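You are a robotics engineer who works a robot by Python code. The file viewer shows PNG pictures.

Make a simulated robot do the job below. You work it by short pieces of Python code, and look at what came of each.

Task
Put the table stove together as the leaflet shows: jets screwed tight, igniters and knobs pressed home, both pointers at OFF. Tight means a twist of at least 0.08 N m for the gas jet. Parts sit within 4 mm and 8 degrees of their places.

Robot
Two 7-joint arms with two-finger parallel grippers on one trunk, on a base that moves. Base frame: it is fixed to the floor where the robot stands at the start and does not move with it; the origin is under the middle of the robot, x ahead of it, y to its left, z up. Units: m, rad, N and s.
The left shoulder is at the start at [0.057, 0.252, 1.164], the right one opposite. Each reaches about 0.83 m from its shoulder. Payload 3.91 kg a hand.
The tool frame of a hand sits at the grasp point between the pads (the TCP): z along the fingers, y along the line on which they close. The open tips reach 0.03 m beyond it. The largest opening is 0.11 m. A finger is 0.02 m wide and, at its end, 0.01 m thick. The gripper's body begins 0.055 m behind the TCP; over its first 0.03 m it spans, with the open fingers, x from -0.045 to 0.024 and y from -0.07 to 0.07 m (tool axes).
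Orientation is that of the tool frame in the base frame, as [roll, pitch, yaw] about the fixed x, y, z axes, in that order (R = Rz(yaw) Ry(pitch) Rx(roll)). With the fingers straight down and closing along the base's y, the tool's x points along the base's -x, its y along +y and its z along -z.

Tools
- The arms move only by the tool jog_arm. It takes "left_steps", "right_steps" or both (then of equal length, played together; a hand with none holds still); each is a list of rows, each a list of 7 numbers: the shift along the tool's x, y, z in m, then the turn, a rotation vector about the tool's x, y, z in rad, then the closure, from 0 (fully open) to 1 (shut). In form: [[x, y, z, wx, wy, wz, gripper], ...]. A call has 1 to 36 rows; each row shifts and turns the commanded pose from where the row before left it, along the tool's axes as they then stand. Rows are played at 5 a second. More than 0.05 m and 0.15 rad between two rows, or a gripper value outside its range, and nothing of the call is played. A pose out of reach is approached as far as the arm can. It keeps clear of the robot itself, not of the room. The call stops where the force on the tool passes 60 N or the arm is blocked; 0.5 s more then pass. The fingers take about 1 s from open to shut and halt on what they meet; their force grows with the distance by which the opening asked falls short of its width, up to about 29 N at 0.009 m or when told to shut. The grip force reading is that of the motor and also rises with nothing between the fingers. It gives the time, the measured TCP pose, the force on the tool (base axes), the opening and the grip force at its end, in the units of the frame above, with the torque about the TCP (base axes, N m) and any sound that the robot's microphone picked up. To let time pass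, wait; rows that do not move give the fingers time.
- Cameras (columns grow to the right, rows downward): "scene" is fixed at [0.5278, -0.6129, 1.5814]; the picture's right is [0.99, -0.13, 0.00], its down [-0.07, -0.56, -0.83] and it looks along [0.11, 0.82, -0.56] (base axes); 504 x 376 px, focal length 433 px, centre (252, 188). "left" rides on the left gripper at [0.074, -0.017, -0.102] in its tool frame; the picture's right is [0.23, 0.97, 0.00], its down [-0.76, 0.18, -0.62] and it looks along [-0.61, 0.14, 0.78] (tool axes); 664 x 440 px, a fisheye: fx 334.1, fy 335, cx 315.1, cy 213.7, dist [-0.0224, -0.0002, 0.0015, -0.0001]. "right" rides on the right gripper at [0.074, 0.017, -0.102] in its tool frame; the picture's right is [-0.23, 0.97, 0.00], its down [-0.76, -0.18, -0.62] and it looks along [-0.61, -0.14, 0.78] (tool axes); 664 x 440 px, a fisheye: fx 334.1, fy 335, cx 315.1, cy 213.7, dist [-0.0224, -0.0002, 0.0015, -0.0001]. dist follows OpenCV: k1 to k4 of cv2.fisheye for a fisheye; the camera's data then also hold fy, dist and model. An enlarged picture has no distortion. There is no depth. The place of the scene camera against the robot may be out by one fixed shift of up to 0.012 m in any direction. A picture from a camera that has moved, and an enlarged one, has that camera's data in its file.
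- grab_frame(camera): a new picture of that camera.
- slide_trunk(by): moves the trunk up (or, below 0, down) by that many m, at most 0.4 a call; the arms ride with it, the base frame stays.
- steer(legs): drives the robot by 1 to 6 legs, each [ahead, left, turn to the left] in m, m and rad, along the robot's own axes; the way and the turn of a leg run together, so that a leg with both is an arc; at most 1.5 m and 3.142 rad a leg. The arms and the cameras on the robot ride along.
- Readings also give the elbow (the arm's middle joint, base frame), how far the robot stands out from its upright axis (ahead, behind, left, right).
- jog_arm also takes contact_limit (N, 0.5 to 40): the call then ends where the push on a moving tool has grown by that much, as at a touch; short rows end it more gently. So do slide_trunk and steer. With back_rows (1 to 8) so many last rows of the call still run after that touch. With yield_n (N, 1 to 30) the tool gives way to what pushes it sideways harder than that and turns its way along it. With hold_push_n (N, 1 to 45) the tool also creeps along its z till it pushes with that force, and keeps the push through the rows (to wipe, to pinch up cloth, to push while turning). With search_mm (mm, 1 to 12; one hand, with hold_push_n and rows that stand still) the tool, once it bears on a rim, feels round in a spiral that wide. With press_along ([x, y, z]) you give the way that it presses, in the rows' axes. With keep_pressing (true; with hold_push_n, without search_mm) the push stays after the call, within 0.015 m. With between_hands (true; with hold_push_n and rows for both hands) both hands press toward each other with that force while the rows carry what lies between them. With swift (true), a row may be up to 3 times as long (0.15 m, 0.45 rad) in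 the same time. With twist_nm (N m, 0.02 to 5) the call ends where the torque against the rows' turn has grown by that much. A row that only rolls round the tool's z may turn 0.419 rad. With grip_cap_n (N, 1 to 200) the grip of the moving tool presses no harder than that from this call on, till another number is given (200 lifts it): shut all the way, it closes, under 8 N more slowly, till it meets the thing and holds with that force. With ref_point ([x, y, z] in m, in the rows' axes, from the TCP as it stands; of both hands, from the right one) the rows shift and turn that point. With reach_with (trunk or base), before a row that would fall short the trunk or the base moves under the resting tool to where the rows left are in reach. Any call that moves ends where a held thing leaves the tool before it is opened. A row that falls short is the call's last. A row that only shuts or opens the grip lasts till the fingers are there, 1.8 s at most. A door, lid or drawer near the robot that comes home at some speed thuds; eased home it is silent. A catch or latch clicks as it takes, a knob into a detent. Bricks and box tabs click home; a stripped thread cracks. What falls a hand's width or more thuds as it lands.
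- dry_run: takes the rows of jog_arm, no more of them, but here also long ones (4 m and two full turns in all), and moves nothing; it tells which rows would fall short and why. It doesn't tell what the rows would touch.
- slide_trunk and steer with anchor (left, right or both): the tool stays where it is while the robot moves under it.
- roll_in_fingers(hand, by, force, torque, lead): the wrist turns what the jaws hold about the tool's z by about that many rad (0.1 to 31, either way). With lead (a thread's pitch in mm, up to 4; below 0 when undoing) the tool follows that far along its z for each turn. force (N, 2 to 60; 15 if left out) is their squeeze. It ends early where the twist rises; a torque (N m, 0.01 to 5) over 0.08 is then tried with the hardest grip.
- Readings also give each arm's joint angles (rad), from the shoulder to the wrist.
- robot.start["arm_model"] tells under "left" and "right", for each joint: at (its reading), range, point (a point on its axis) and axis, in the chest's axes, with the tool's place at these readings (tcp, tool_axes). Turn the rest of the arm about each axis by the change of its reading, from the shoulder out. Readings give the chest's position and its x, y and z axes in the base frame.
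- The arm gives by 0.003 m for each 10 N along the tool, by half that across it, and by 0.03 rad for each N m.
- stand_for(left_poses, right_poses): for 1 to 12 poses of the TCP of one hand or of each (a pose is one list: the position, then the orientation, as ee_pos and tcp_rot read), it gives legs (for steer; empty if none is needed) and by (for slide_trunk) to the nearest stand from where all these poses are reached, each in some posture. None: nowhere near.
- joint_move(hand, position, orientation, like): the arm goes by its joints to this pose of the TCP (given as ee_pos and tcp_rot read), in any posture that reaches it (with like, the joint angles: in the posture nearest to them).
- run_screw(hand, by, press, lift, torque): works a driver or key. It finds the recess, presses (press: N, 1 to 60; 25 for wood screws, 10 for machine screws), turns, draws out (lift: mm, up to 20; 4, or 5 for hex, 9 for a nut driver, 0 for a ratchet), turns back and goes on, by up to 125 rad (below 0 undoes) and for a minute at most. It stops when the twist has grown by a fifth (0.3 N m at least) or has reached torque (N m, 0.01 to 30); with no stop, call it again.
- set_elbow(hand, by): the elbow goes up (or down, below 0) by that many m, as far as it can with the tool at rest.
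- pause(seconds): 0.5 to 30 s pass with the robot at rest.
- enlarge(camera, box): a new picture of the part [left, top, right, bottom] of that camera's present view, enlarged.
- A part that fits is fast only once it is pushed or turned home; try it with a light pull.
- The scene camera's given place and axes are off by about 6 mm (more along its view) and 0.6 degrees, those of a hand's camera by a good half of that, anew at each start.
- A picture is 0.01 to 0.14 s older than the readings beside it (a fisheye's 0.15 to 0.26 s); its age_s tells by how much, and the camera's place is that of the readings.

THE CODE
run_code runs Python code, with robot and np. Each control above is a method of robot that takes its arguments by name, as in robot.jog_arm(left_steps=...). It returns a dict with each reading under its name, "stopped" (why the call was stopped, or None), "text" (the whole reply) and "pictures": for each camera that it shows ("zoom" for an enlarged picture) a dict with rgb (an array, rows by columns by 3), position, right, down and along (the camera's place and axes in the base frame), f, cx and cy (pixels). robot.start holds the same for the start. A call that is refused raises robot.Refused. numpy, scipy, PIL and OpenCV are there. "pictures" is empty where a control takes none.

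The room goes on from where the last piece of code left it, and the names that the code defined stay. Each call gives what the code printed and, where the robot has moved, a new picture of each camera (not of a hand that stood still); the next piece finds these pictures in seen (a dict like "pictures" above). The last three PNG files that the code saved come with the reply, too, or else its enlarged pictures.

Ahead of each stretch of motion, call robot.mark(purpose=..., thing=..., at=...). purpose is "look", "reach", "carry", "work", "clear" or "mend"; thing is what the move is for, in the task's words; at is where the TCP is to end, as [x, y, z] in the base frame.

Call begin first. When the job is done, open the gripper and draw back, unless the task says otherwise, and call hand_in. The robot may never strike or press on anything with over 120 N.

Request:
begin()

```text
The code runs in /workdir/runs/start0.
time_s: 0.0
left_ee_pos: [0.4606, 0.3225, 1.1732]
left_tcp_rot: [-3.141, -0.001, -3.141]
left_ft_force: [-0.6, 0.0, 0.2]
left_ft_torque: [0.0, -0.01, 0.0]
left_gripper_width: 0.1097
left_grasp_force: 0.1
left_joint angles: [2.253, 0.976, -1.307, 1.751, 1.824, -2.011, 0.852]
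left_elbow: [0.2582, 0.5092, 1.226]
right_ee_pos: [0.2976, -0.0265, 1.2616]
right_tcp_rot: [3.141, 0.0, -3.14]
right_ft_force: [0.1, -0.1, -0.3]
right_ft_torque: [-0.02, -0.03, -0.02]
right_gripper_width: 0.1103
right_grasp_force: 0.0
right_joint angles: [2.731, 0.316, -1.424, 1.831, -0.784, 1.712, -1.515]
right_elbow: [0.2943, -0.3265, 1.3884]
trunk travel left (down, up): [-0.425, 0.089]
robot x, y, heading: [-0.0019, 0.0009, 0.001]
stands out: [0.514, 0.28, 0.585, 0.386]
chest position: [0.0378, -0.0007, 1.1724]
chest axes: [[0.913, 0.0, -0.4079], [0.0, 1.0, 0.0], [0.4079, 0.0, 0.913]]
at 0 s; pictures: scene, right, left
```

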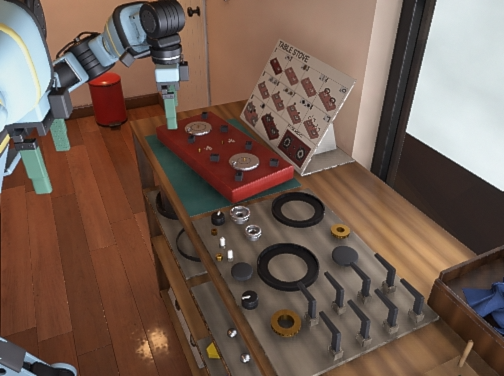

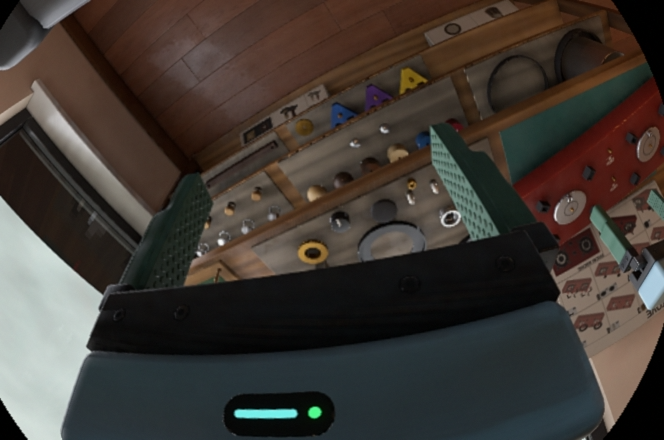

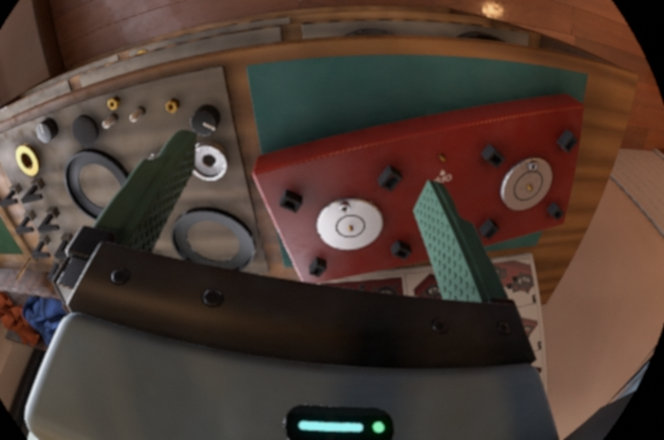

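```python
from PIL import Image
import cv2, os
print(robot.start.keys())
print(robot.start['arm_model'])
print({k:(v if k!='rgb' else v.shape) for k,v in robot.start['pictures']['left'].items()})
print({k:(v if k!='rgb' else v.shape) for k,v in robot.start['pictures']['scene'].items()})
r=robot.enlarge(camera='scene',box=[235,30,365,180])
print(r['text'])
z=r['pictures']['zoom'];print({k:(v if k!='rgb' else v.shape) for k,v in z.items()})
r=robot.enlarge(camera='scene',box=[140,100,310,220])
r=robot.enlarge(camera='scene',box=[190,180,440,370])
```

```text
dict_keys(['stopped', 'text', 'time_s', 'left_ee_pos', 'left_tcp_rot', 'left_ft_force', 'left_ft_torque', 'left_gripper_width', 'left_grasp_force', 'left_joint angles', 'left_elbow', 'right_ee_pos', 'right_tcp_rot', 'right_ft_force', 'right_ft_torque', 'right_gripper_width', 'right_grasp_force', 'right_joint angles', 'right_elbow', 'trunk travel left (down, up)', 'robot x, y, heading', 'stands out', 'chest position', 'chest axes', 'pictures', 'arm_model'])
{'left': {'at': [2.25392, 0.97529, -1.30795, 1.75004, 1.82335, -2.0101, 0.85259], 'range': [[-1.15192, 2.96706], [-0.40143, 2.56563], [-2.56563, 2.56563], [0.03491, 2.51327], [-2.86234, 2.86234], [-2.00713, 2.00713], [-3.00197, 3.00197]], 'point': [[0.02, 0.182, 0.0], [0.02, 0.252, 0.0], [0.0634, 0.3347, 0.0353], [0.1784, 0.5113, 0.139], [0.2302, 0.4659, 0.2153], [0.3078, 0.3238, 0.3473], [0.3302, 0.3237, 0.2971]], 'axis': [[0.0, -1.0, 0.0], [-0.6313, 0.0, 0.7756], [-0.435, -0.8279, -0.3541], [0.7764, -0.1457, -0.6132], [-0.3712, 0.6805, -0.6318], [-0.6871, -0.6589, -0.306], [-0.4074, 0.0007, 0.9133]], 'slides': [False, False, False, False, False, False, False], 'tcp': [0.3852, 0.3236, 0.1738], 'tool_axes': [[-0.9133, -0.0011, -0.4074], [-0.0007, 1.0, -0.0011], [0.4074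, -0.0007, -0.9133]]}, 'right': {'at': [2.73231, 0.3166, -1.42367, 1.83068, -0.784, 1.71164, -1.51425], 'range': [[-1.15192, 2.96706], [-0.40143, 2.56563], [-2.56563, 2.56563], [0.03491, 2.51327], [-2.86234, 2.86234], [-2.00713, 2.00713], [-3.00197, 3.00197]], 'point': [[0.02, -0.182, 0.0], [0.02, -0.252, 0.0], [0.0578, -0.2831, 0.087], [0.1455, -0.3274, 0.3004], [0.1457, -0.232, 0.3386], [0.123, -0.0255, 0.3606], [0.1455, -0.0255, 0.3104]], 'axis': [[0.0, -1.0, 0.0], [0.9174, 0.0, -0.398], [0.3782, -0.3113, 0.8718], [-0.9257, -0.1392, 0.3518], [-0.1087, 0.9885, 0.1053], [-0.9114, -0.0568, -0.4077], [0.4083, 0.0001, -0.9128]], 'slides': [False, False, False, False, False, False, False], 'tcp': [0.2006, -0.0255, 0.1872], 'tool_axes': [[-0.9128, -0.0003, -0.4083], [-0.0003, 1.0, 0.0], [0.4083, 0.0001, -0.9128]]}}
{'position': array([0.3876, 0.3069, 1.2765]), 'right': array([-2.274e-01,  9.738e-01, -3.000e-04]), 'down': array([0.7617, 0.1781, 0.623 ]), 'along': array([ 0.6067,  0.1415, -0.7823]), 'f': 334.1, 'cx': 315.1, 'cy': 213.7, 'fy': 335.0, 'dist': array([-0.0224, -0.0002,  0.0015, -0.0001]), 'model': 'fisheye', 'age_s': 0.227, 'rgb': (440, 664, 3)}
{'position': array([ 0.5278, -0.6129,  1.5814]), 'right': array([ 0.9914, -0.1309,  0.    ]), 'down': array([-0.0739, -0.5596, -0.8254]), 'along': array([ 0.108 ,  0.8183, -0.5645]), 'f': 433.0, 'cx': 252.0, 'cy': 188.0, 'age_s': 0.096, 'rgb': (376, 504, 3)}
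2.51 times; it has an f, cx and cy of its own
{'position': array([ 0.5278, -0.6129,  1.5814]), 'right': array([ 0.9914, -0.1309,  0.    ]), 'down': array([-0.0739, -0.5596, -0.8254]), 'along': array([ 0.108 ,  0.8183, -0.5645]), 'f': 1085.4, 'cx': 131.7, 'cy': 396.1, 'age_s': 0.096, 'rgb': (376, 504, 3)}
at 0 s; pictures: 002_zoom.png, 003_zoom.png, 004_zoom.png
```

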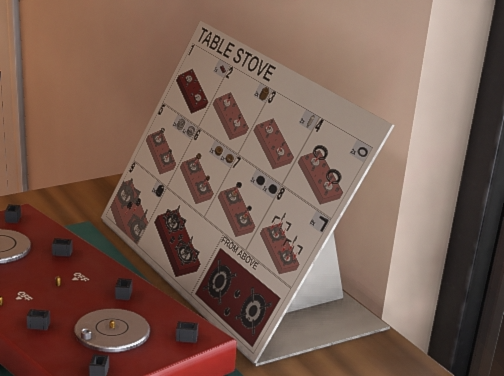

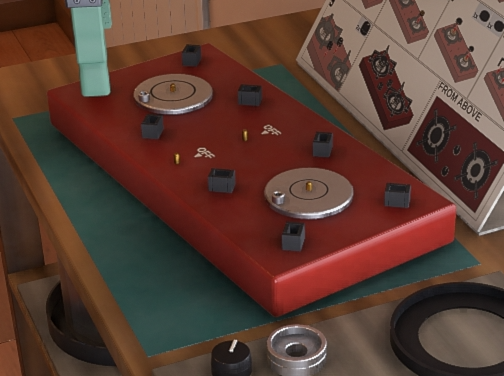

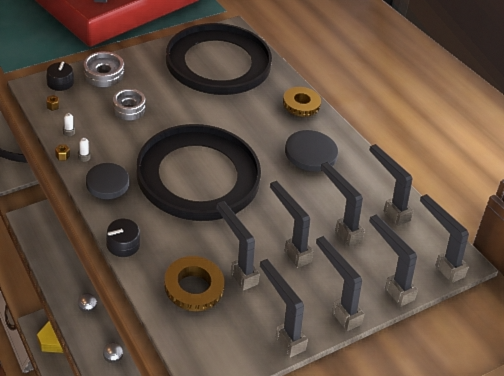

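```python
def zoom(cam,box,name=None,scale=2):
    r=robot.enlarge(camera=cam,box=[int(b) for b in box])
    z=r['pictures']['zoom']
    if name:
        im=Image.fromarray(z['rgb']); im=im.resize((int(im.width*scale),int(im.height*scale)),Image.LANCZOS); im.save(name)
    return z
z1=zoom('scene',[250,45,330,105],'a.png',2.5)
z2=zoom('scene',[238,80,318,140],'b.png',2.5)
z3=zoom('scene',[262,112,342,172],'c.png',2.5)
```

```text
at 0 s; pictures: a.png, b.png, c.png
```

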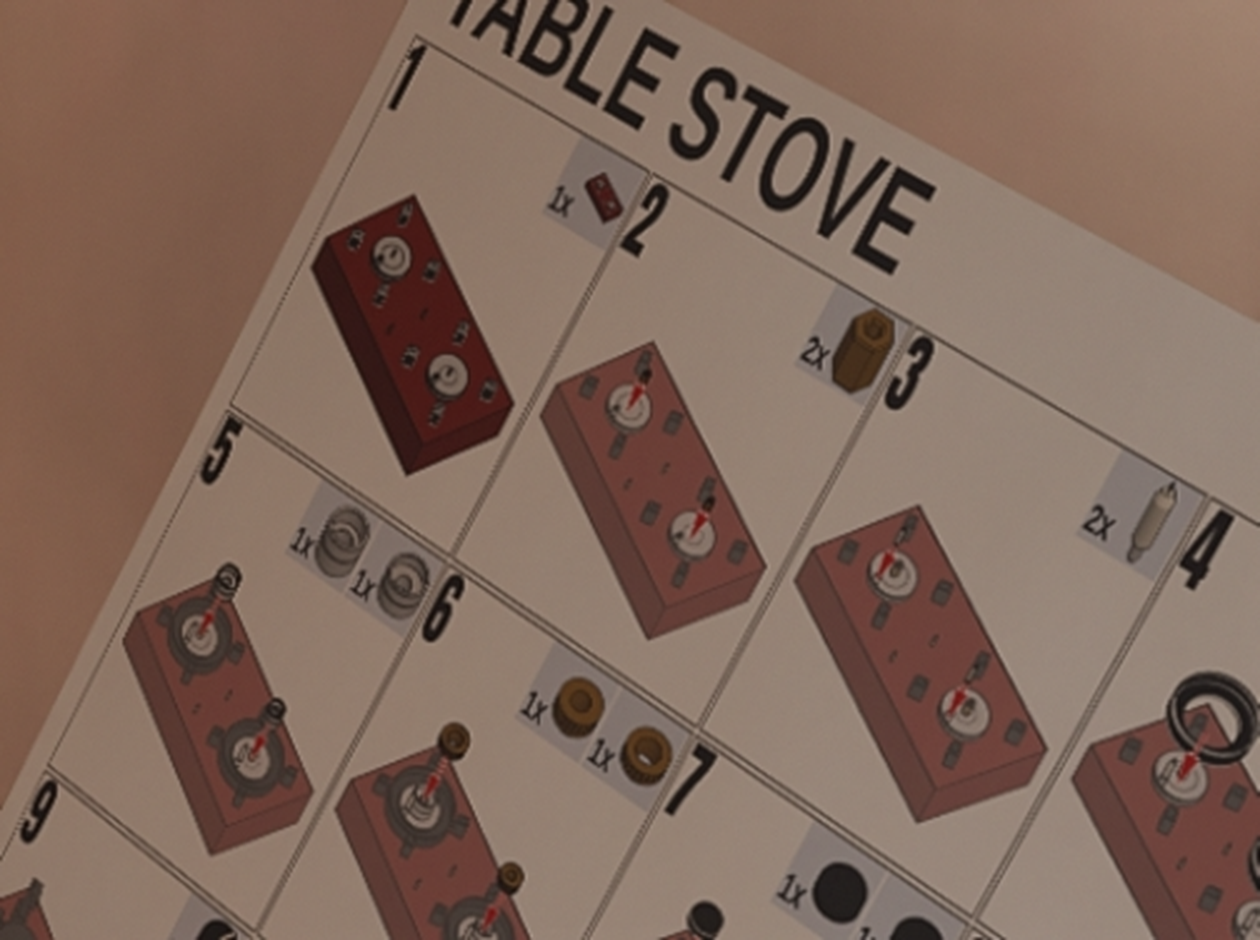

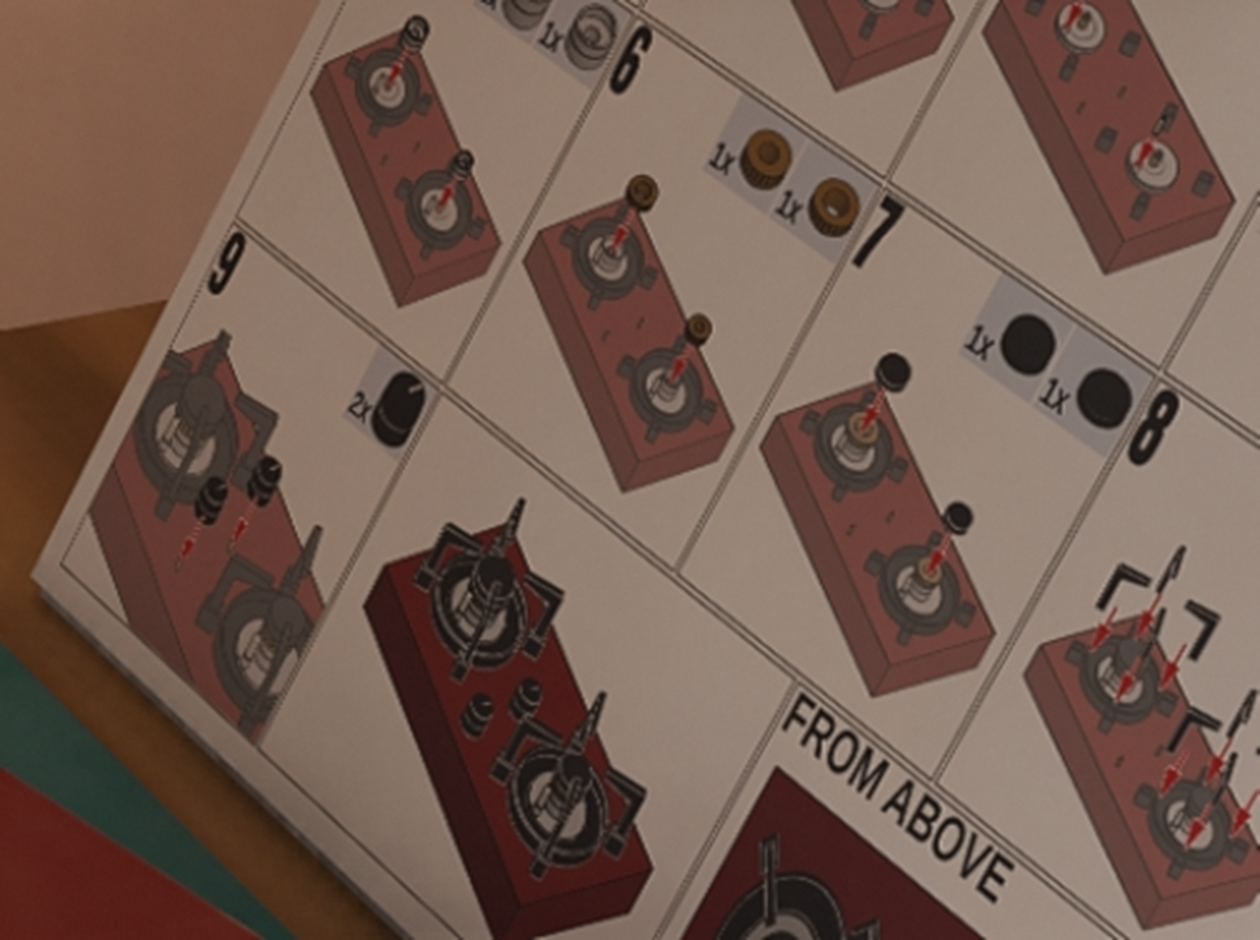

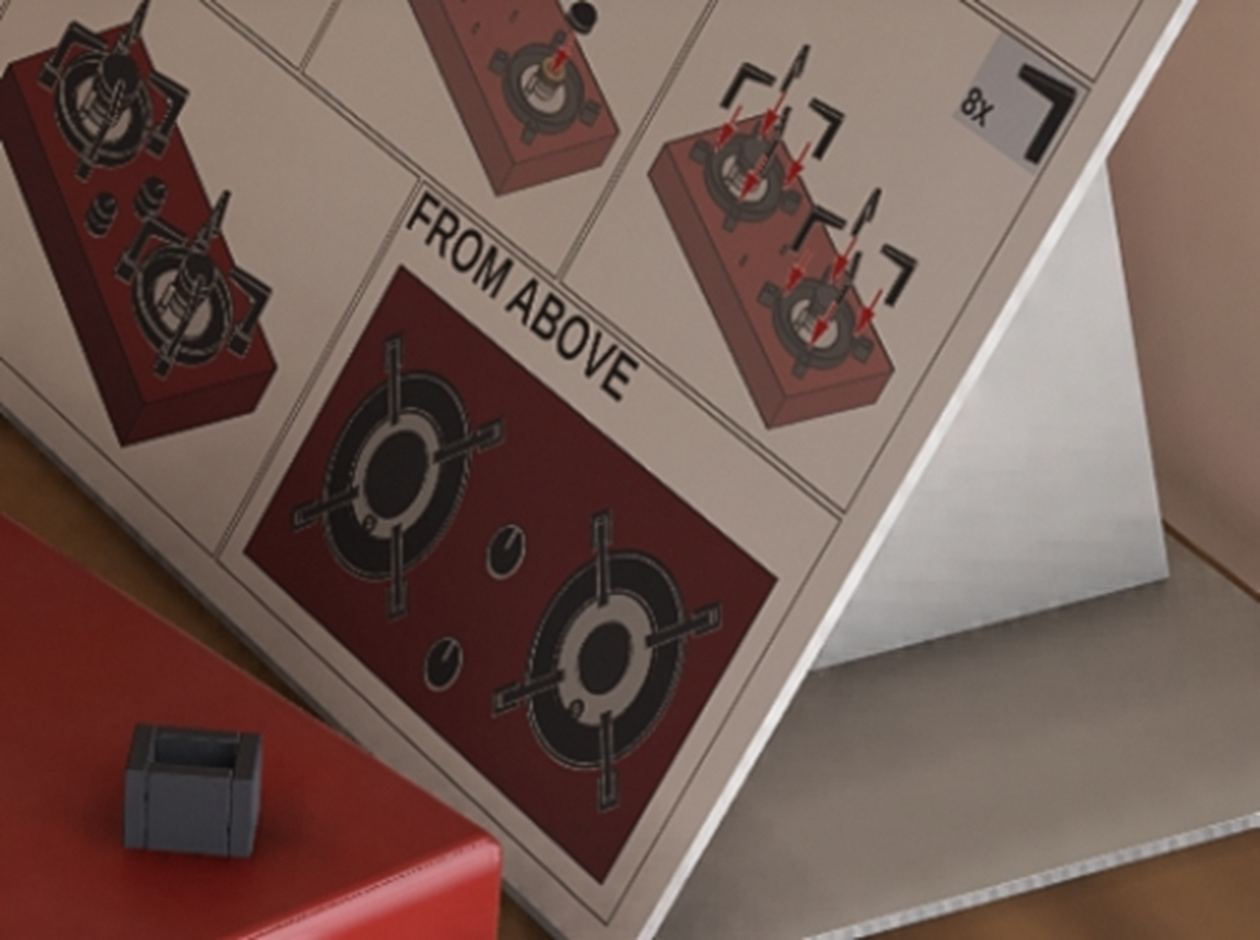

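```python
z1=zoom('scene',[200,195,284,258],'a.png',2.5)
z2=zoom('scene',[200,235,284,298],'b.png',2.5)
z3=zoom('scene',[290,60,365,116],'c.png',2.5)
```

```text
at 0 s; pictures: a.png, b.png, c.png
```

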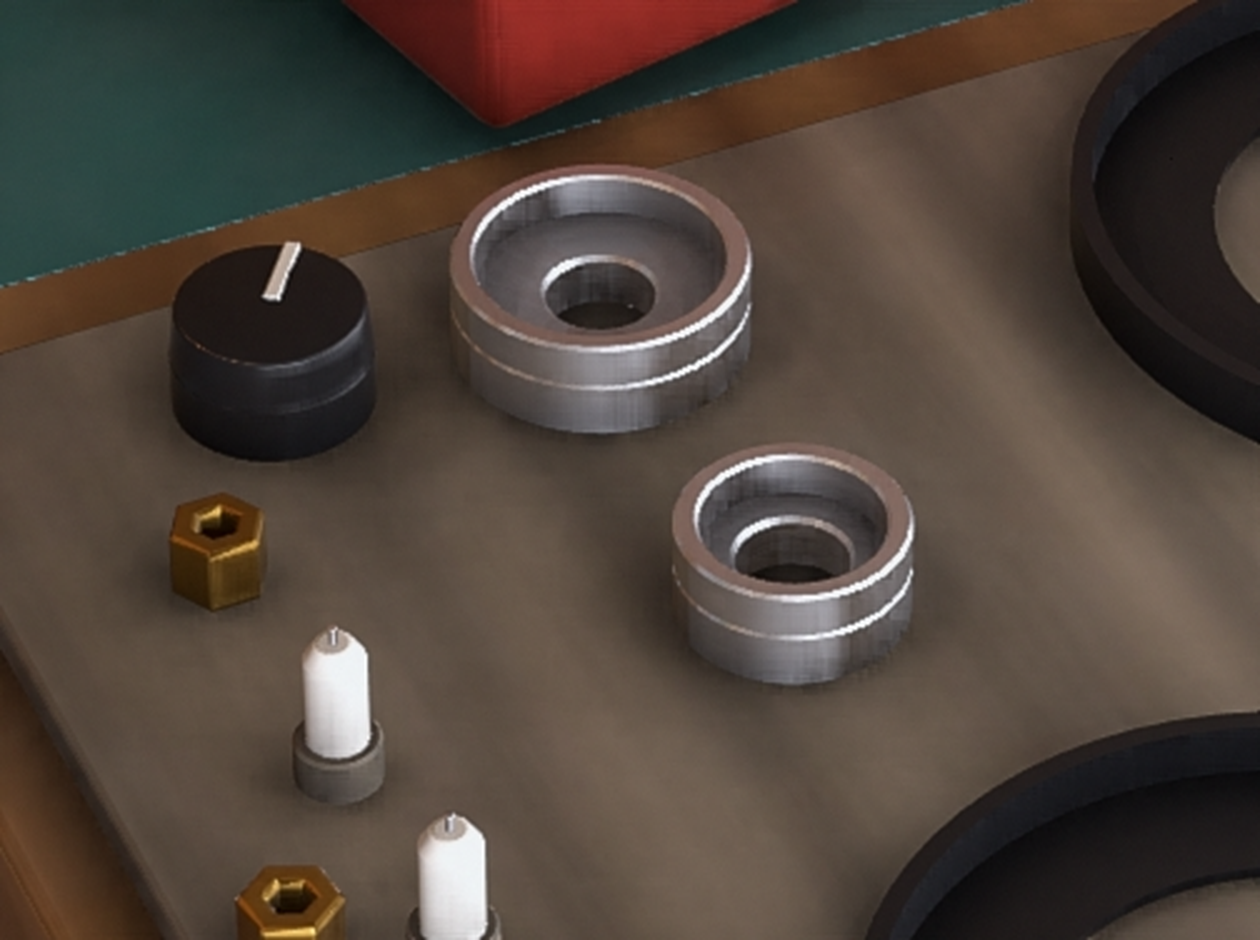

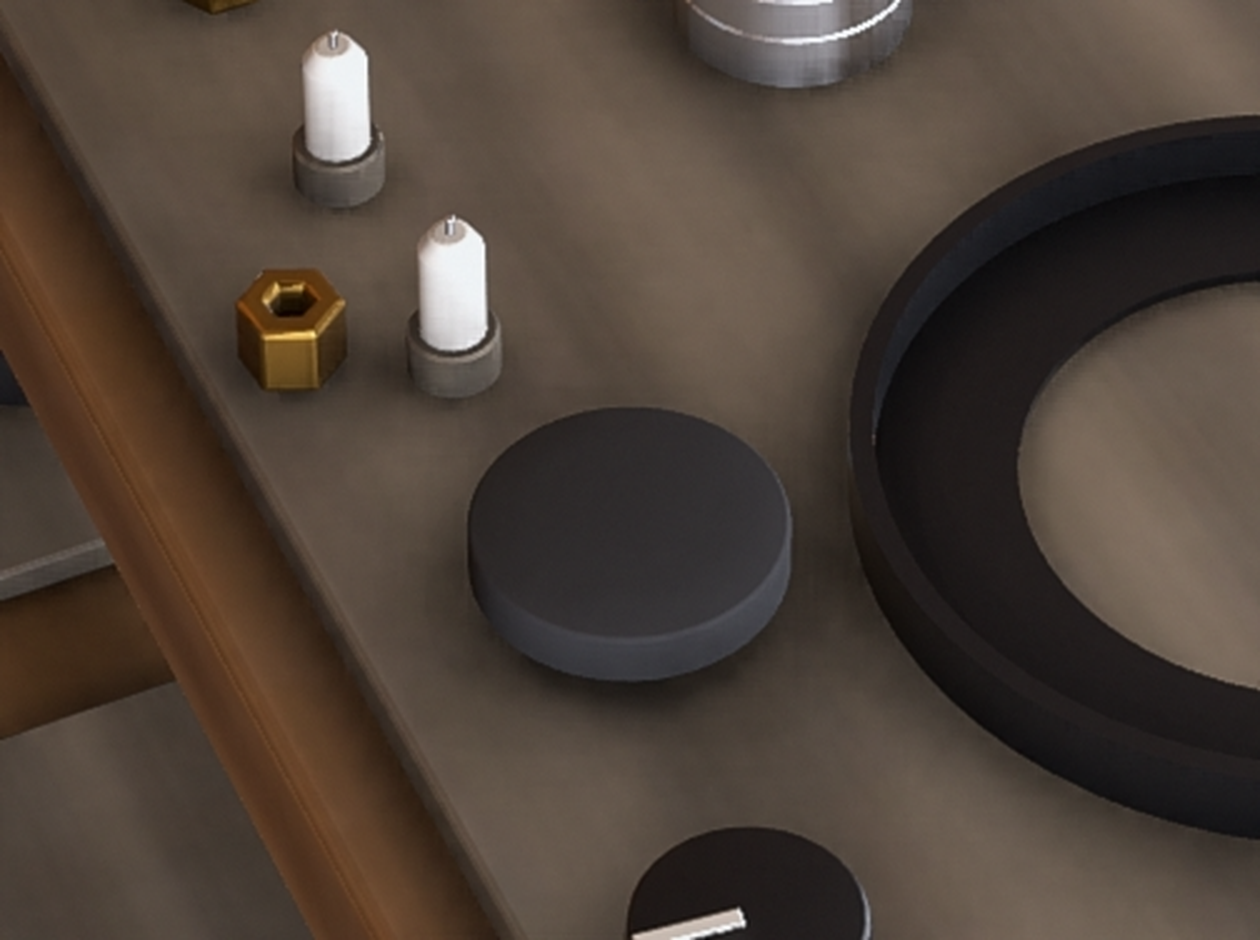

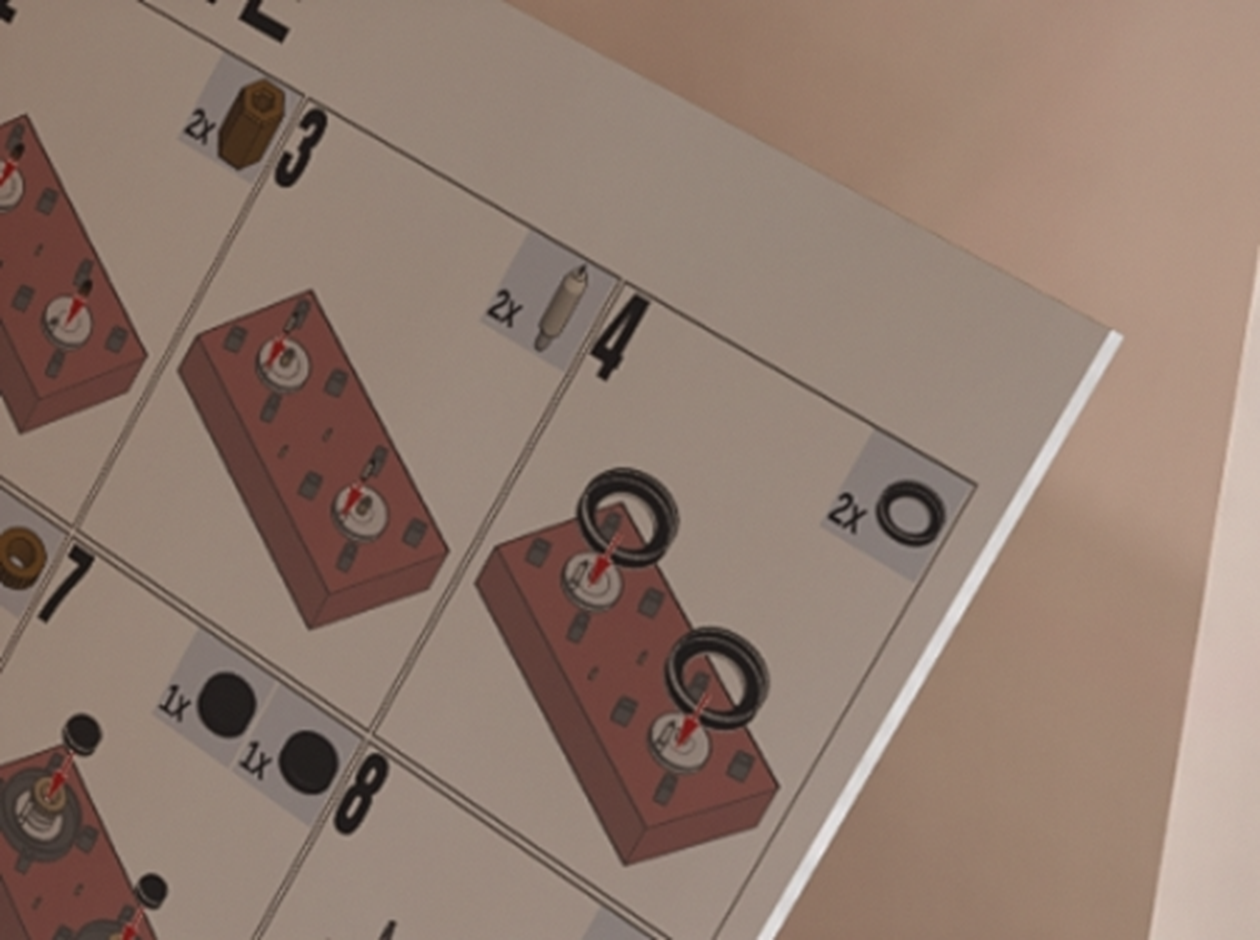

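```python
z1=zoom('scene',[205,130,289,193],'a.png',2.5)
z2=zoom('scene',[160,100,244,163],'b.png',2.5)
z3=zoom('left',[250,80,600,300],'c.png',2)
```

```text
at 0 s; pictures: a.png, b.png, c.png
```

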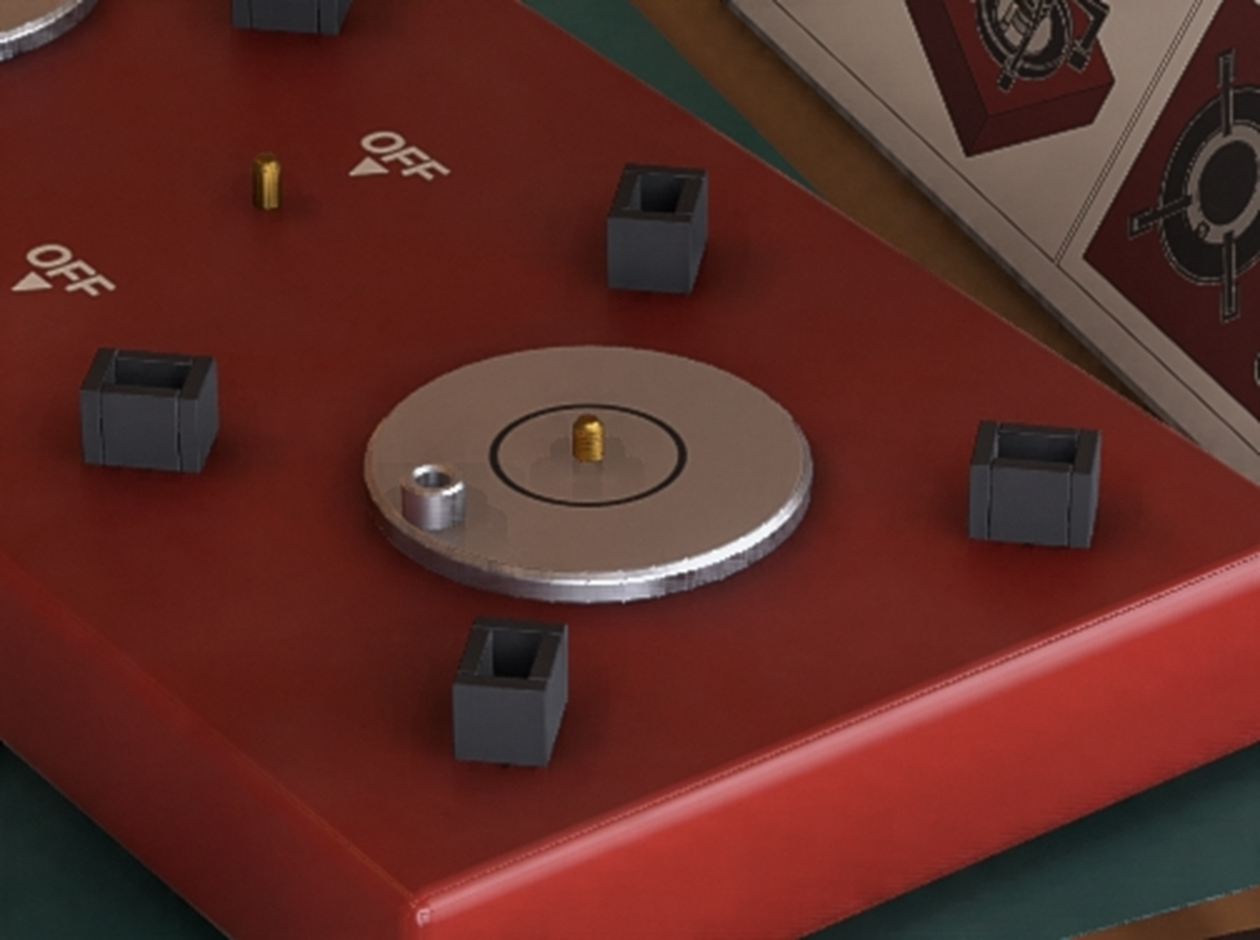

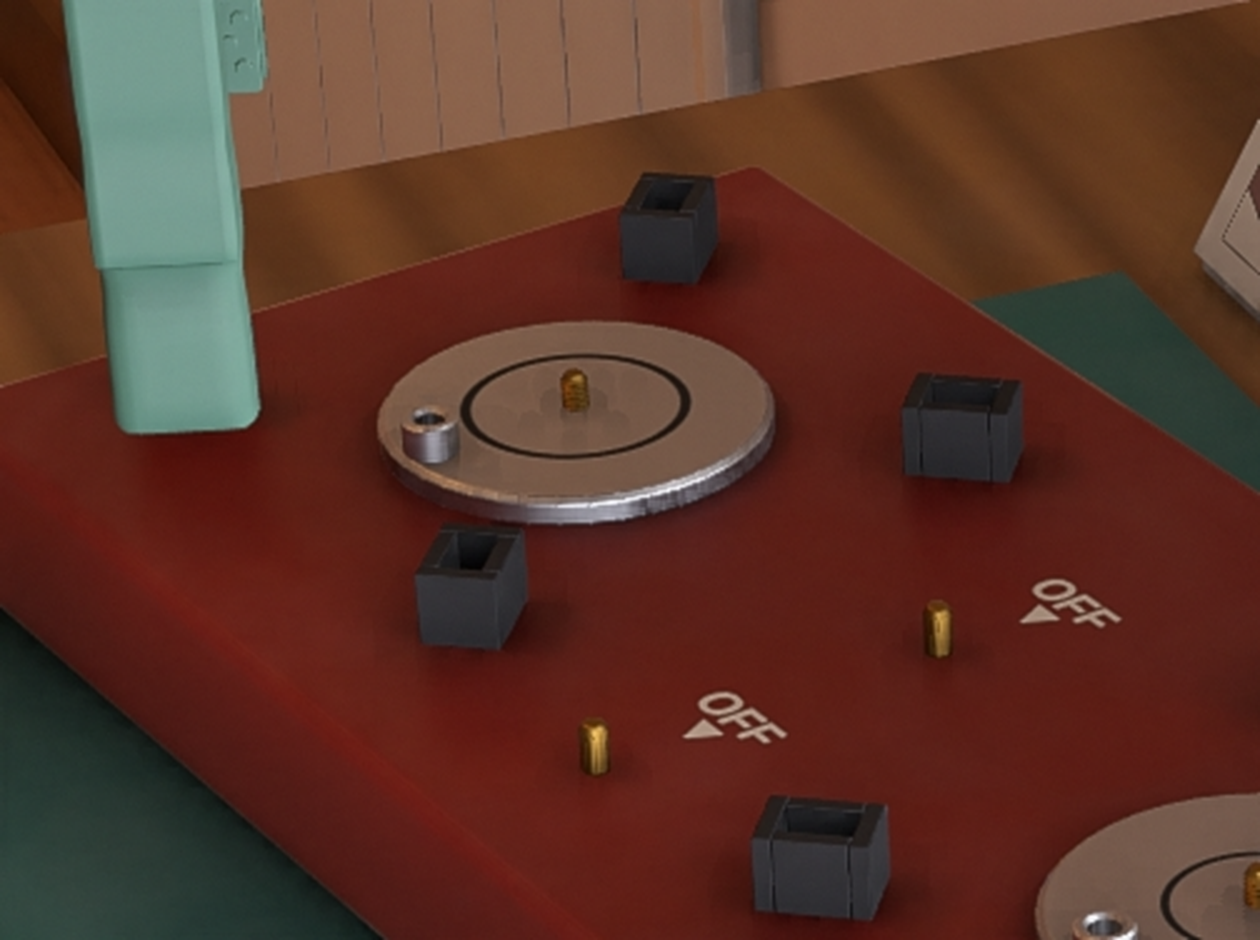

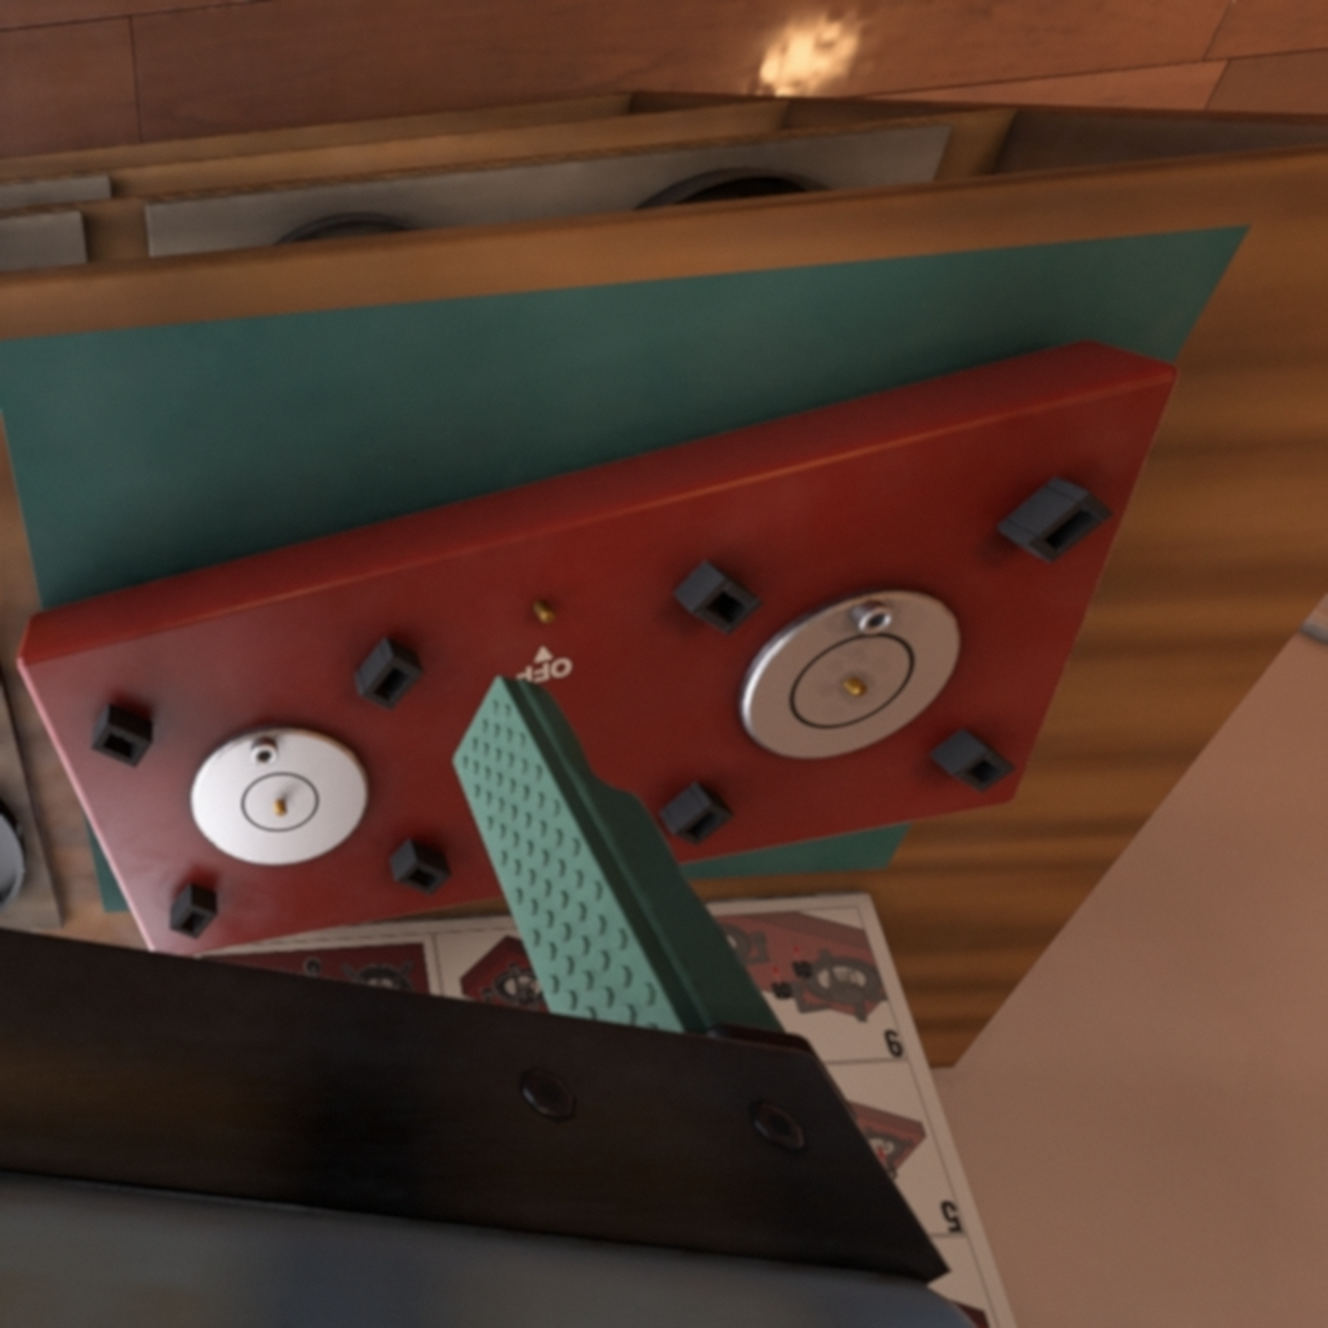

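```python
from scipy.spatial.transform import Rotation as Rot
from scipy.optimize import least_squares
from PIL import ImageDraw
import pickle, copy
np.set_printoptions(precision=4,suppress=True,linewidth=160)
P={}
def zoom(cam,box,key=None,save=None,scale=2):
    r=robot.enlarge(camera=cam,box=[int(b) for b in box])
    z=r['pictures']['zoom']; z['cam']=cam
    if key: P[key]=z
    if save:
        im=Image.fromarray(z['rgb']); im=im.resize((int(im.width*scale),int(im.height*scale)),Image.LANCZOS); im.save(save)
    return z
z=zoom('left',[60,70,260,200],'L0a','a.png',2); print({k:(v if k!='rgb' else v.shape) for k,v in z.items()})
z=zoom('left',[0,100,130,280],'L0b','b.png',2)
z=zoom('right',[285,150,485,290],'R0a','c.png',2); print({k:(v if k!='rgb' else v.shape) for k,v in z.items()})
```

```text
{'position': array([0.3876, 0.3069, 1.2765]), 'right': array([-0.2274,  0.9738, -0.0003]), 'down': array([0.7617, 0.1781, 0.623 ]), 'along': array([ 0.6067,  0.1415, -0.7823]), 'f': 728.2, 'cx': 785.2, 'cy': 567.4, 'age_s': 0.227, 'rgb': (664, 664, 3), 'cam': 'left'}
{'position': array([ 0.223 , -0.0084,  1.364 ]), 'right': array([ 0.2281,  0.9736, -0.0002]), 'down': array([ 0.7621, -0.1784,  0.6225]), 'along': array([ 0.606 , -0.1421, -0.7827]), 'f': 997.5, 'cx': 91.6, 'cy': 310.0, 'age_s': 0.226, 'rgb': (664, 664, 3), 'cam': 'right'}
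at 0 s; pictures: a.png, b.png, c.png
```

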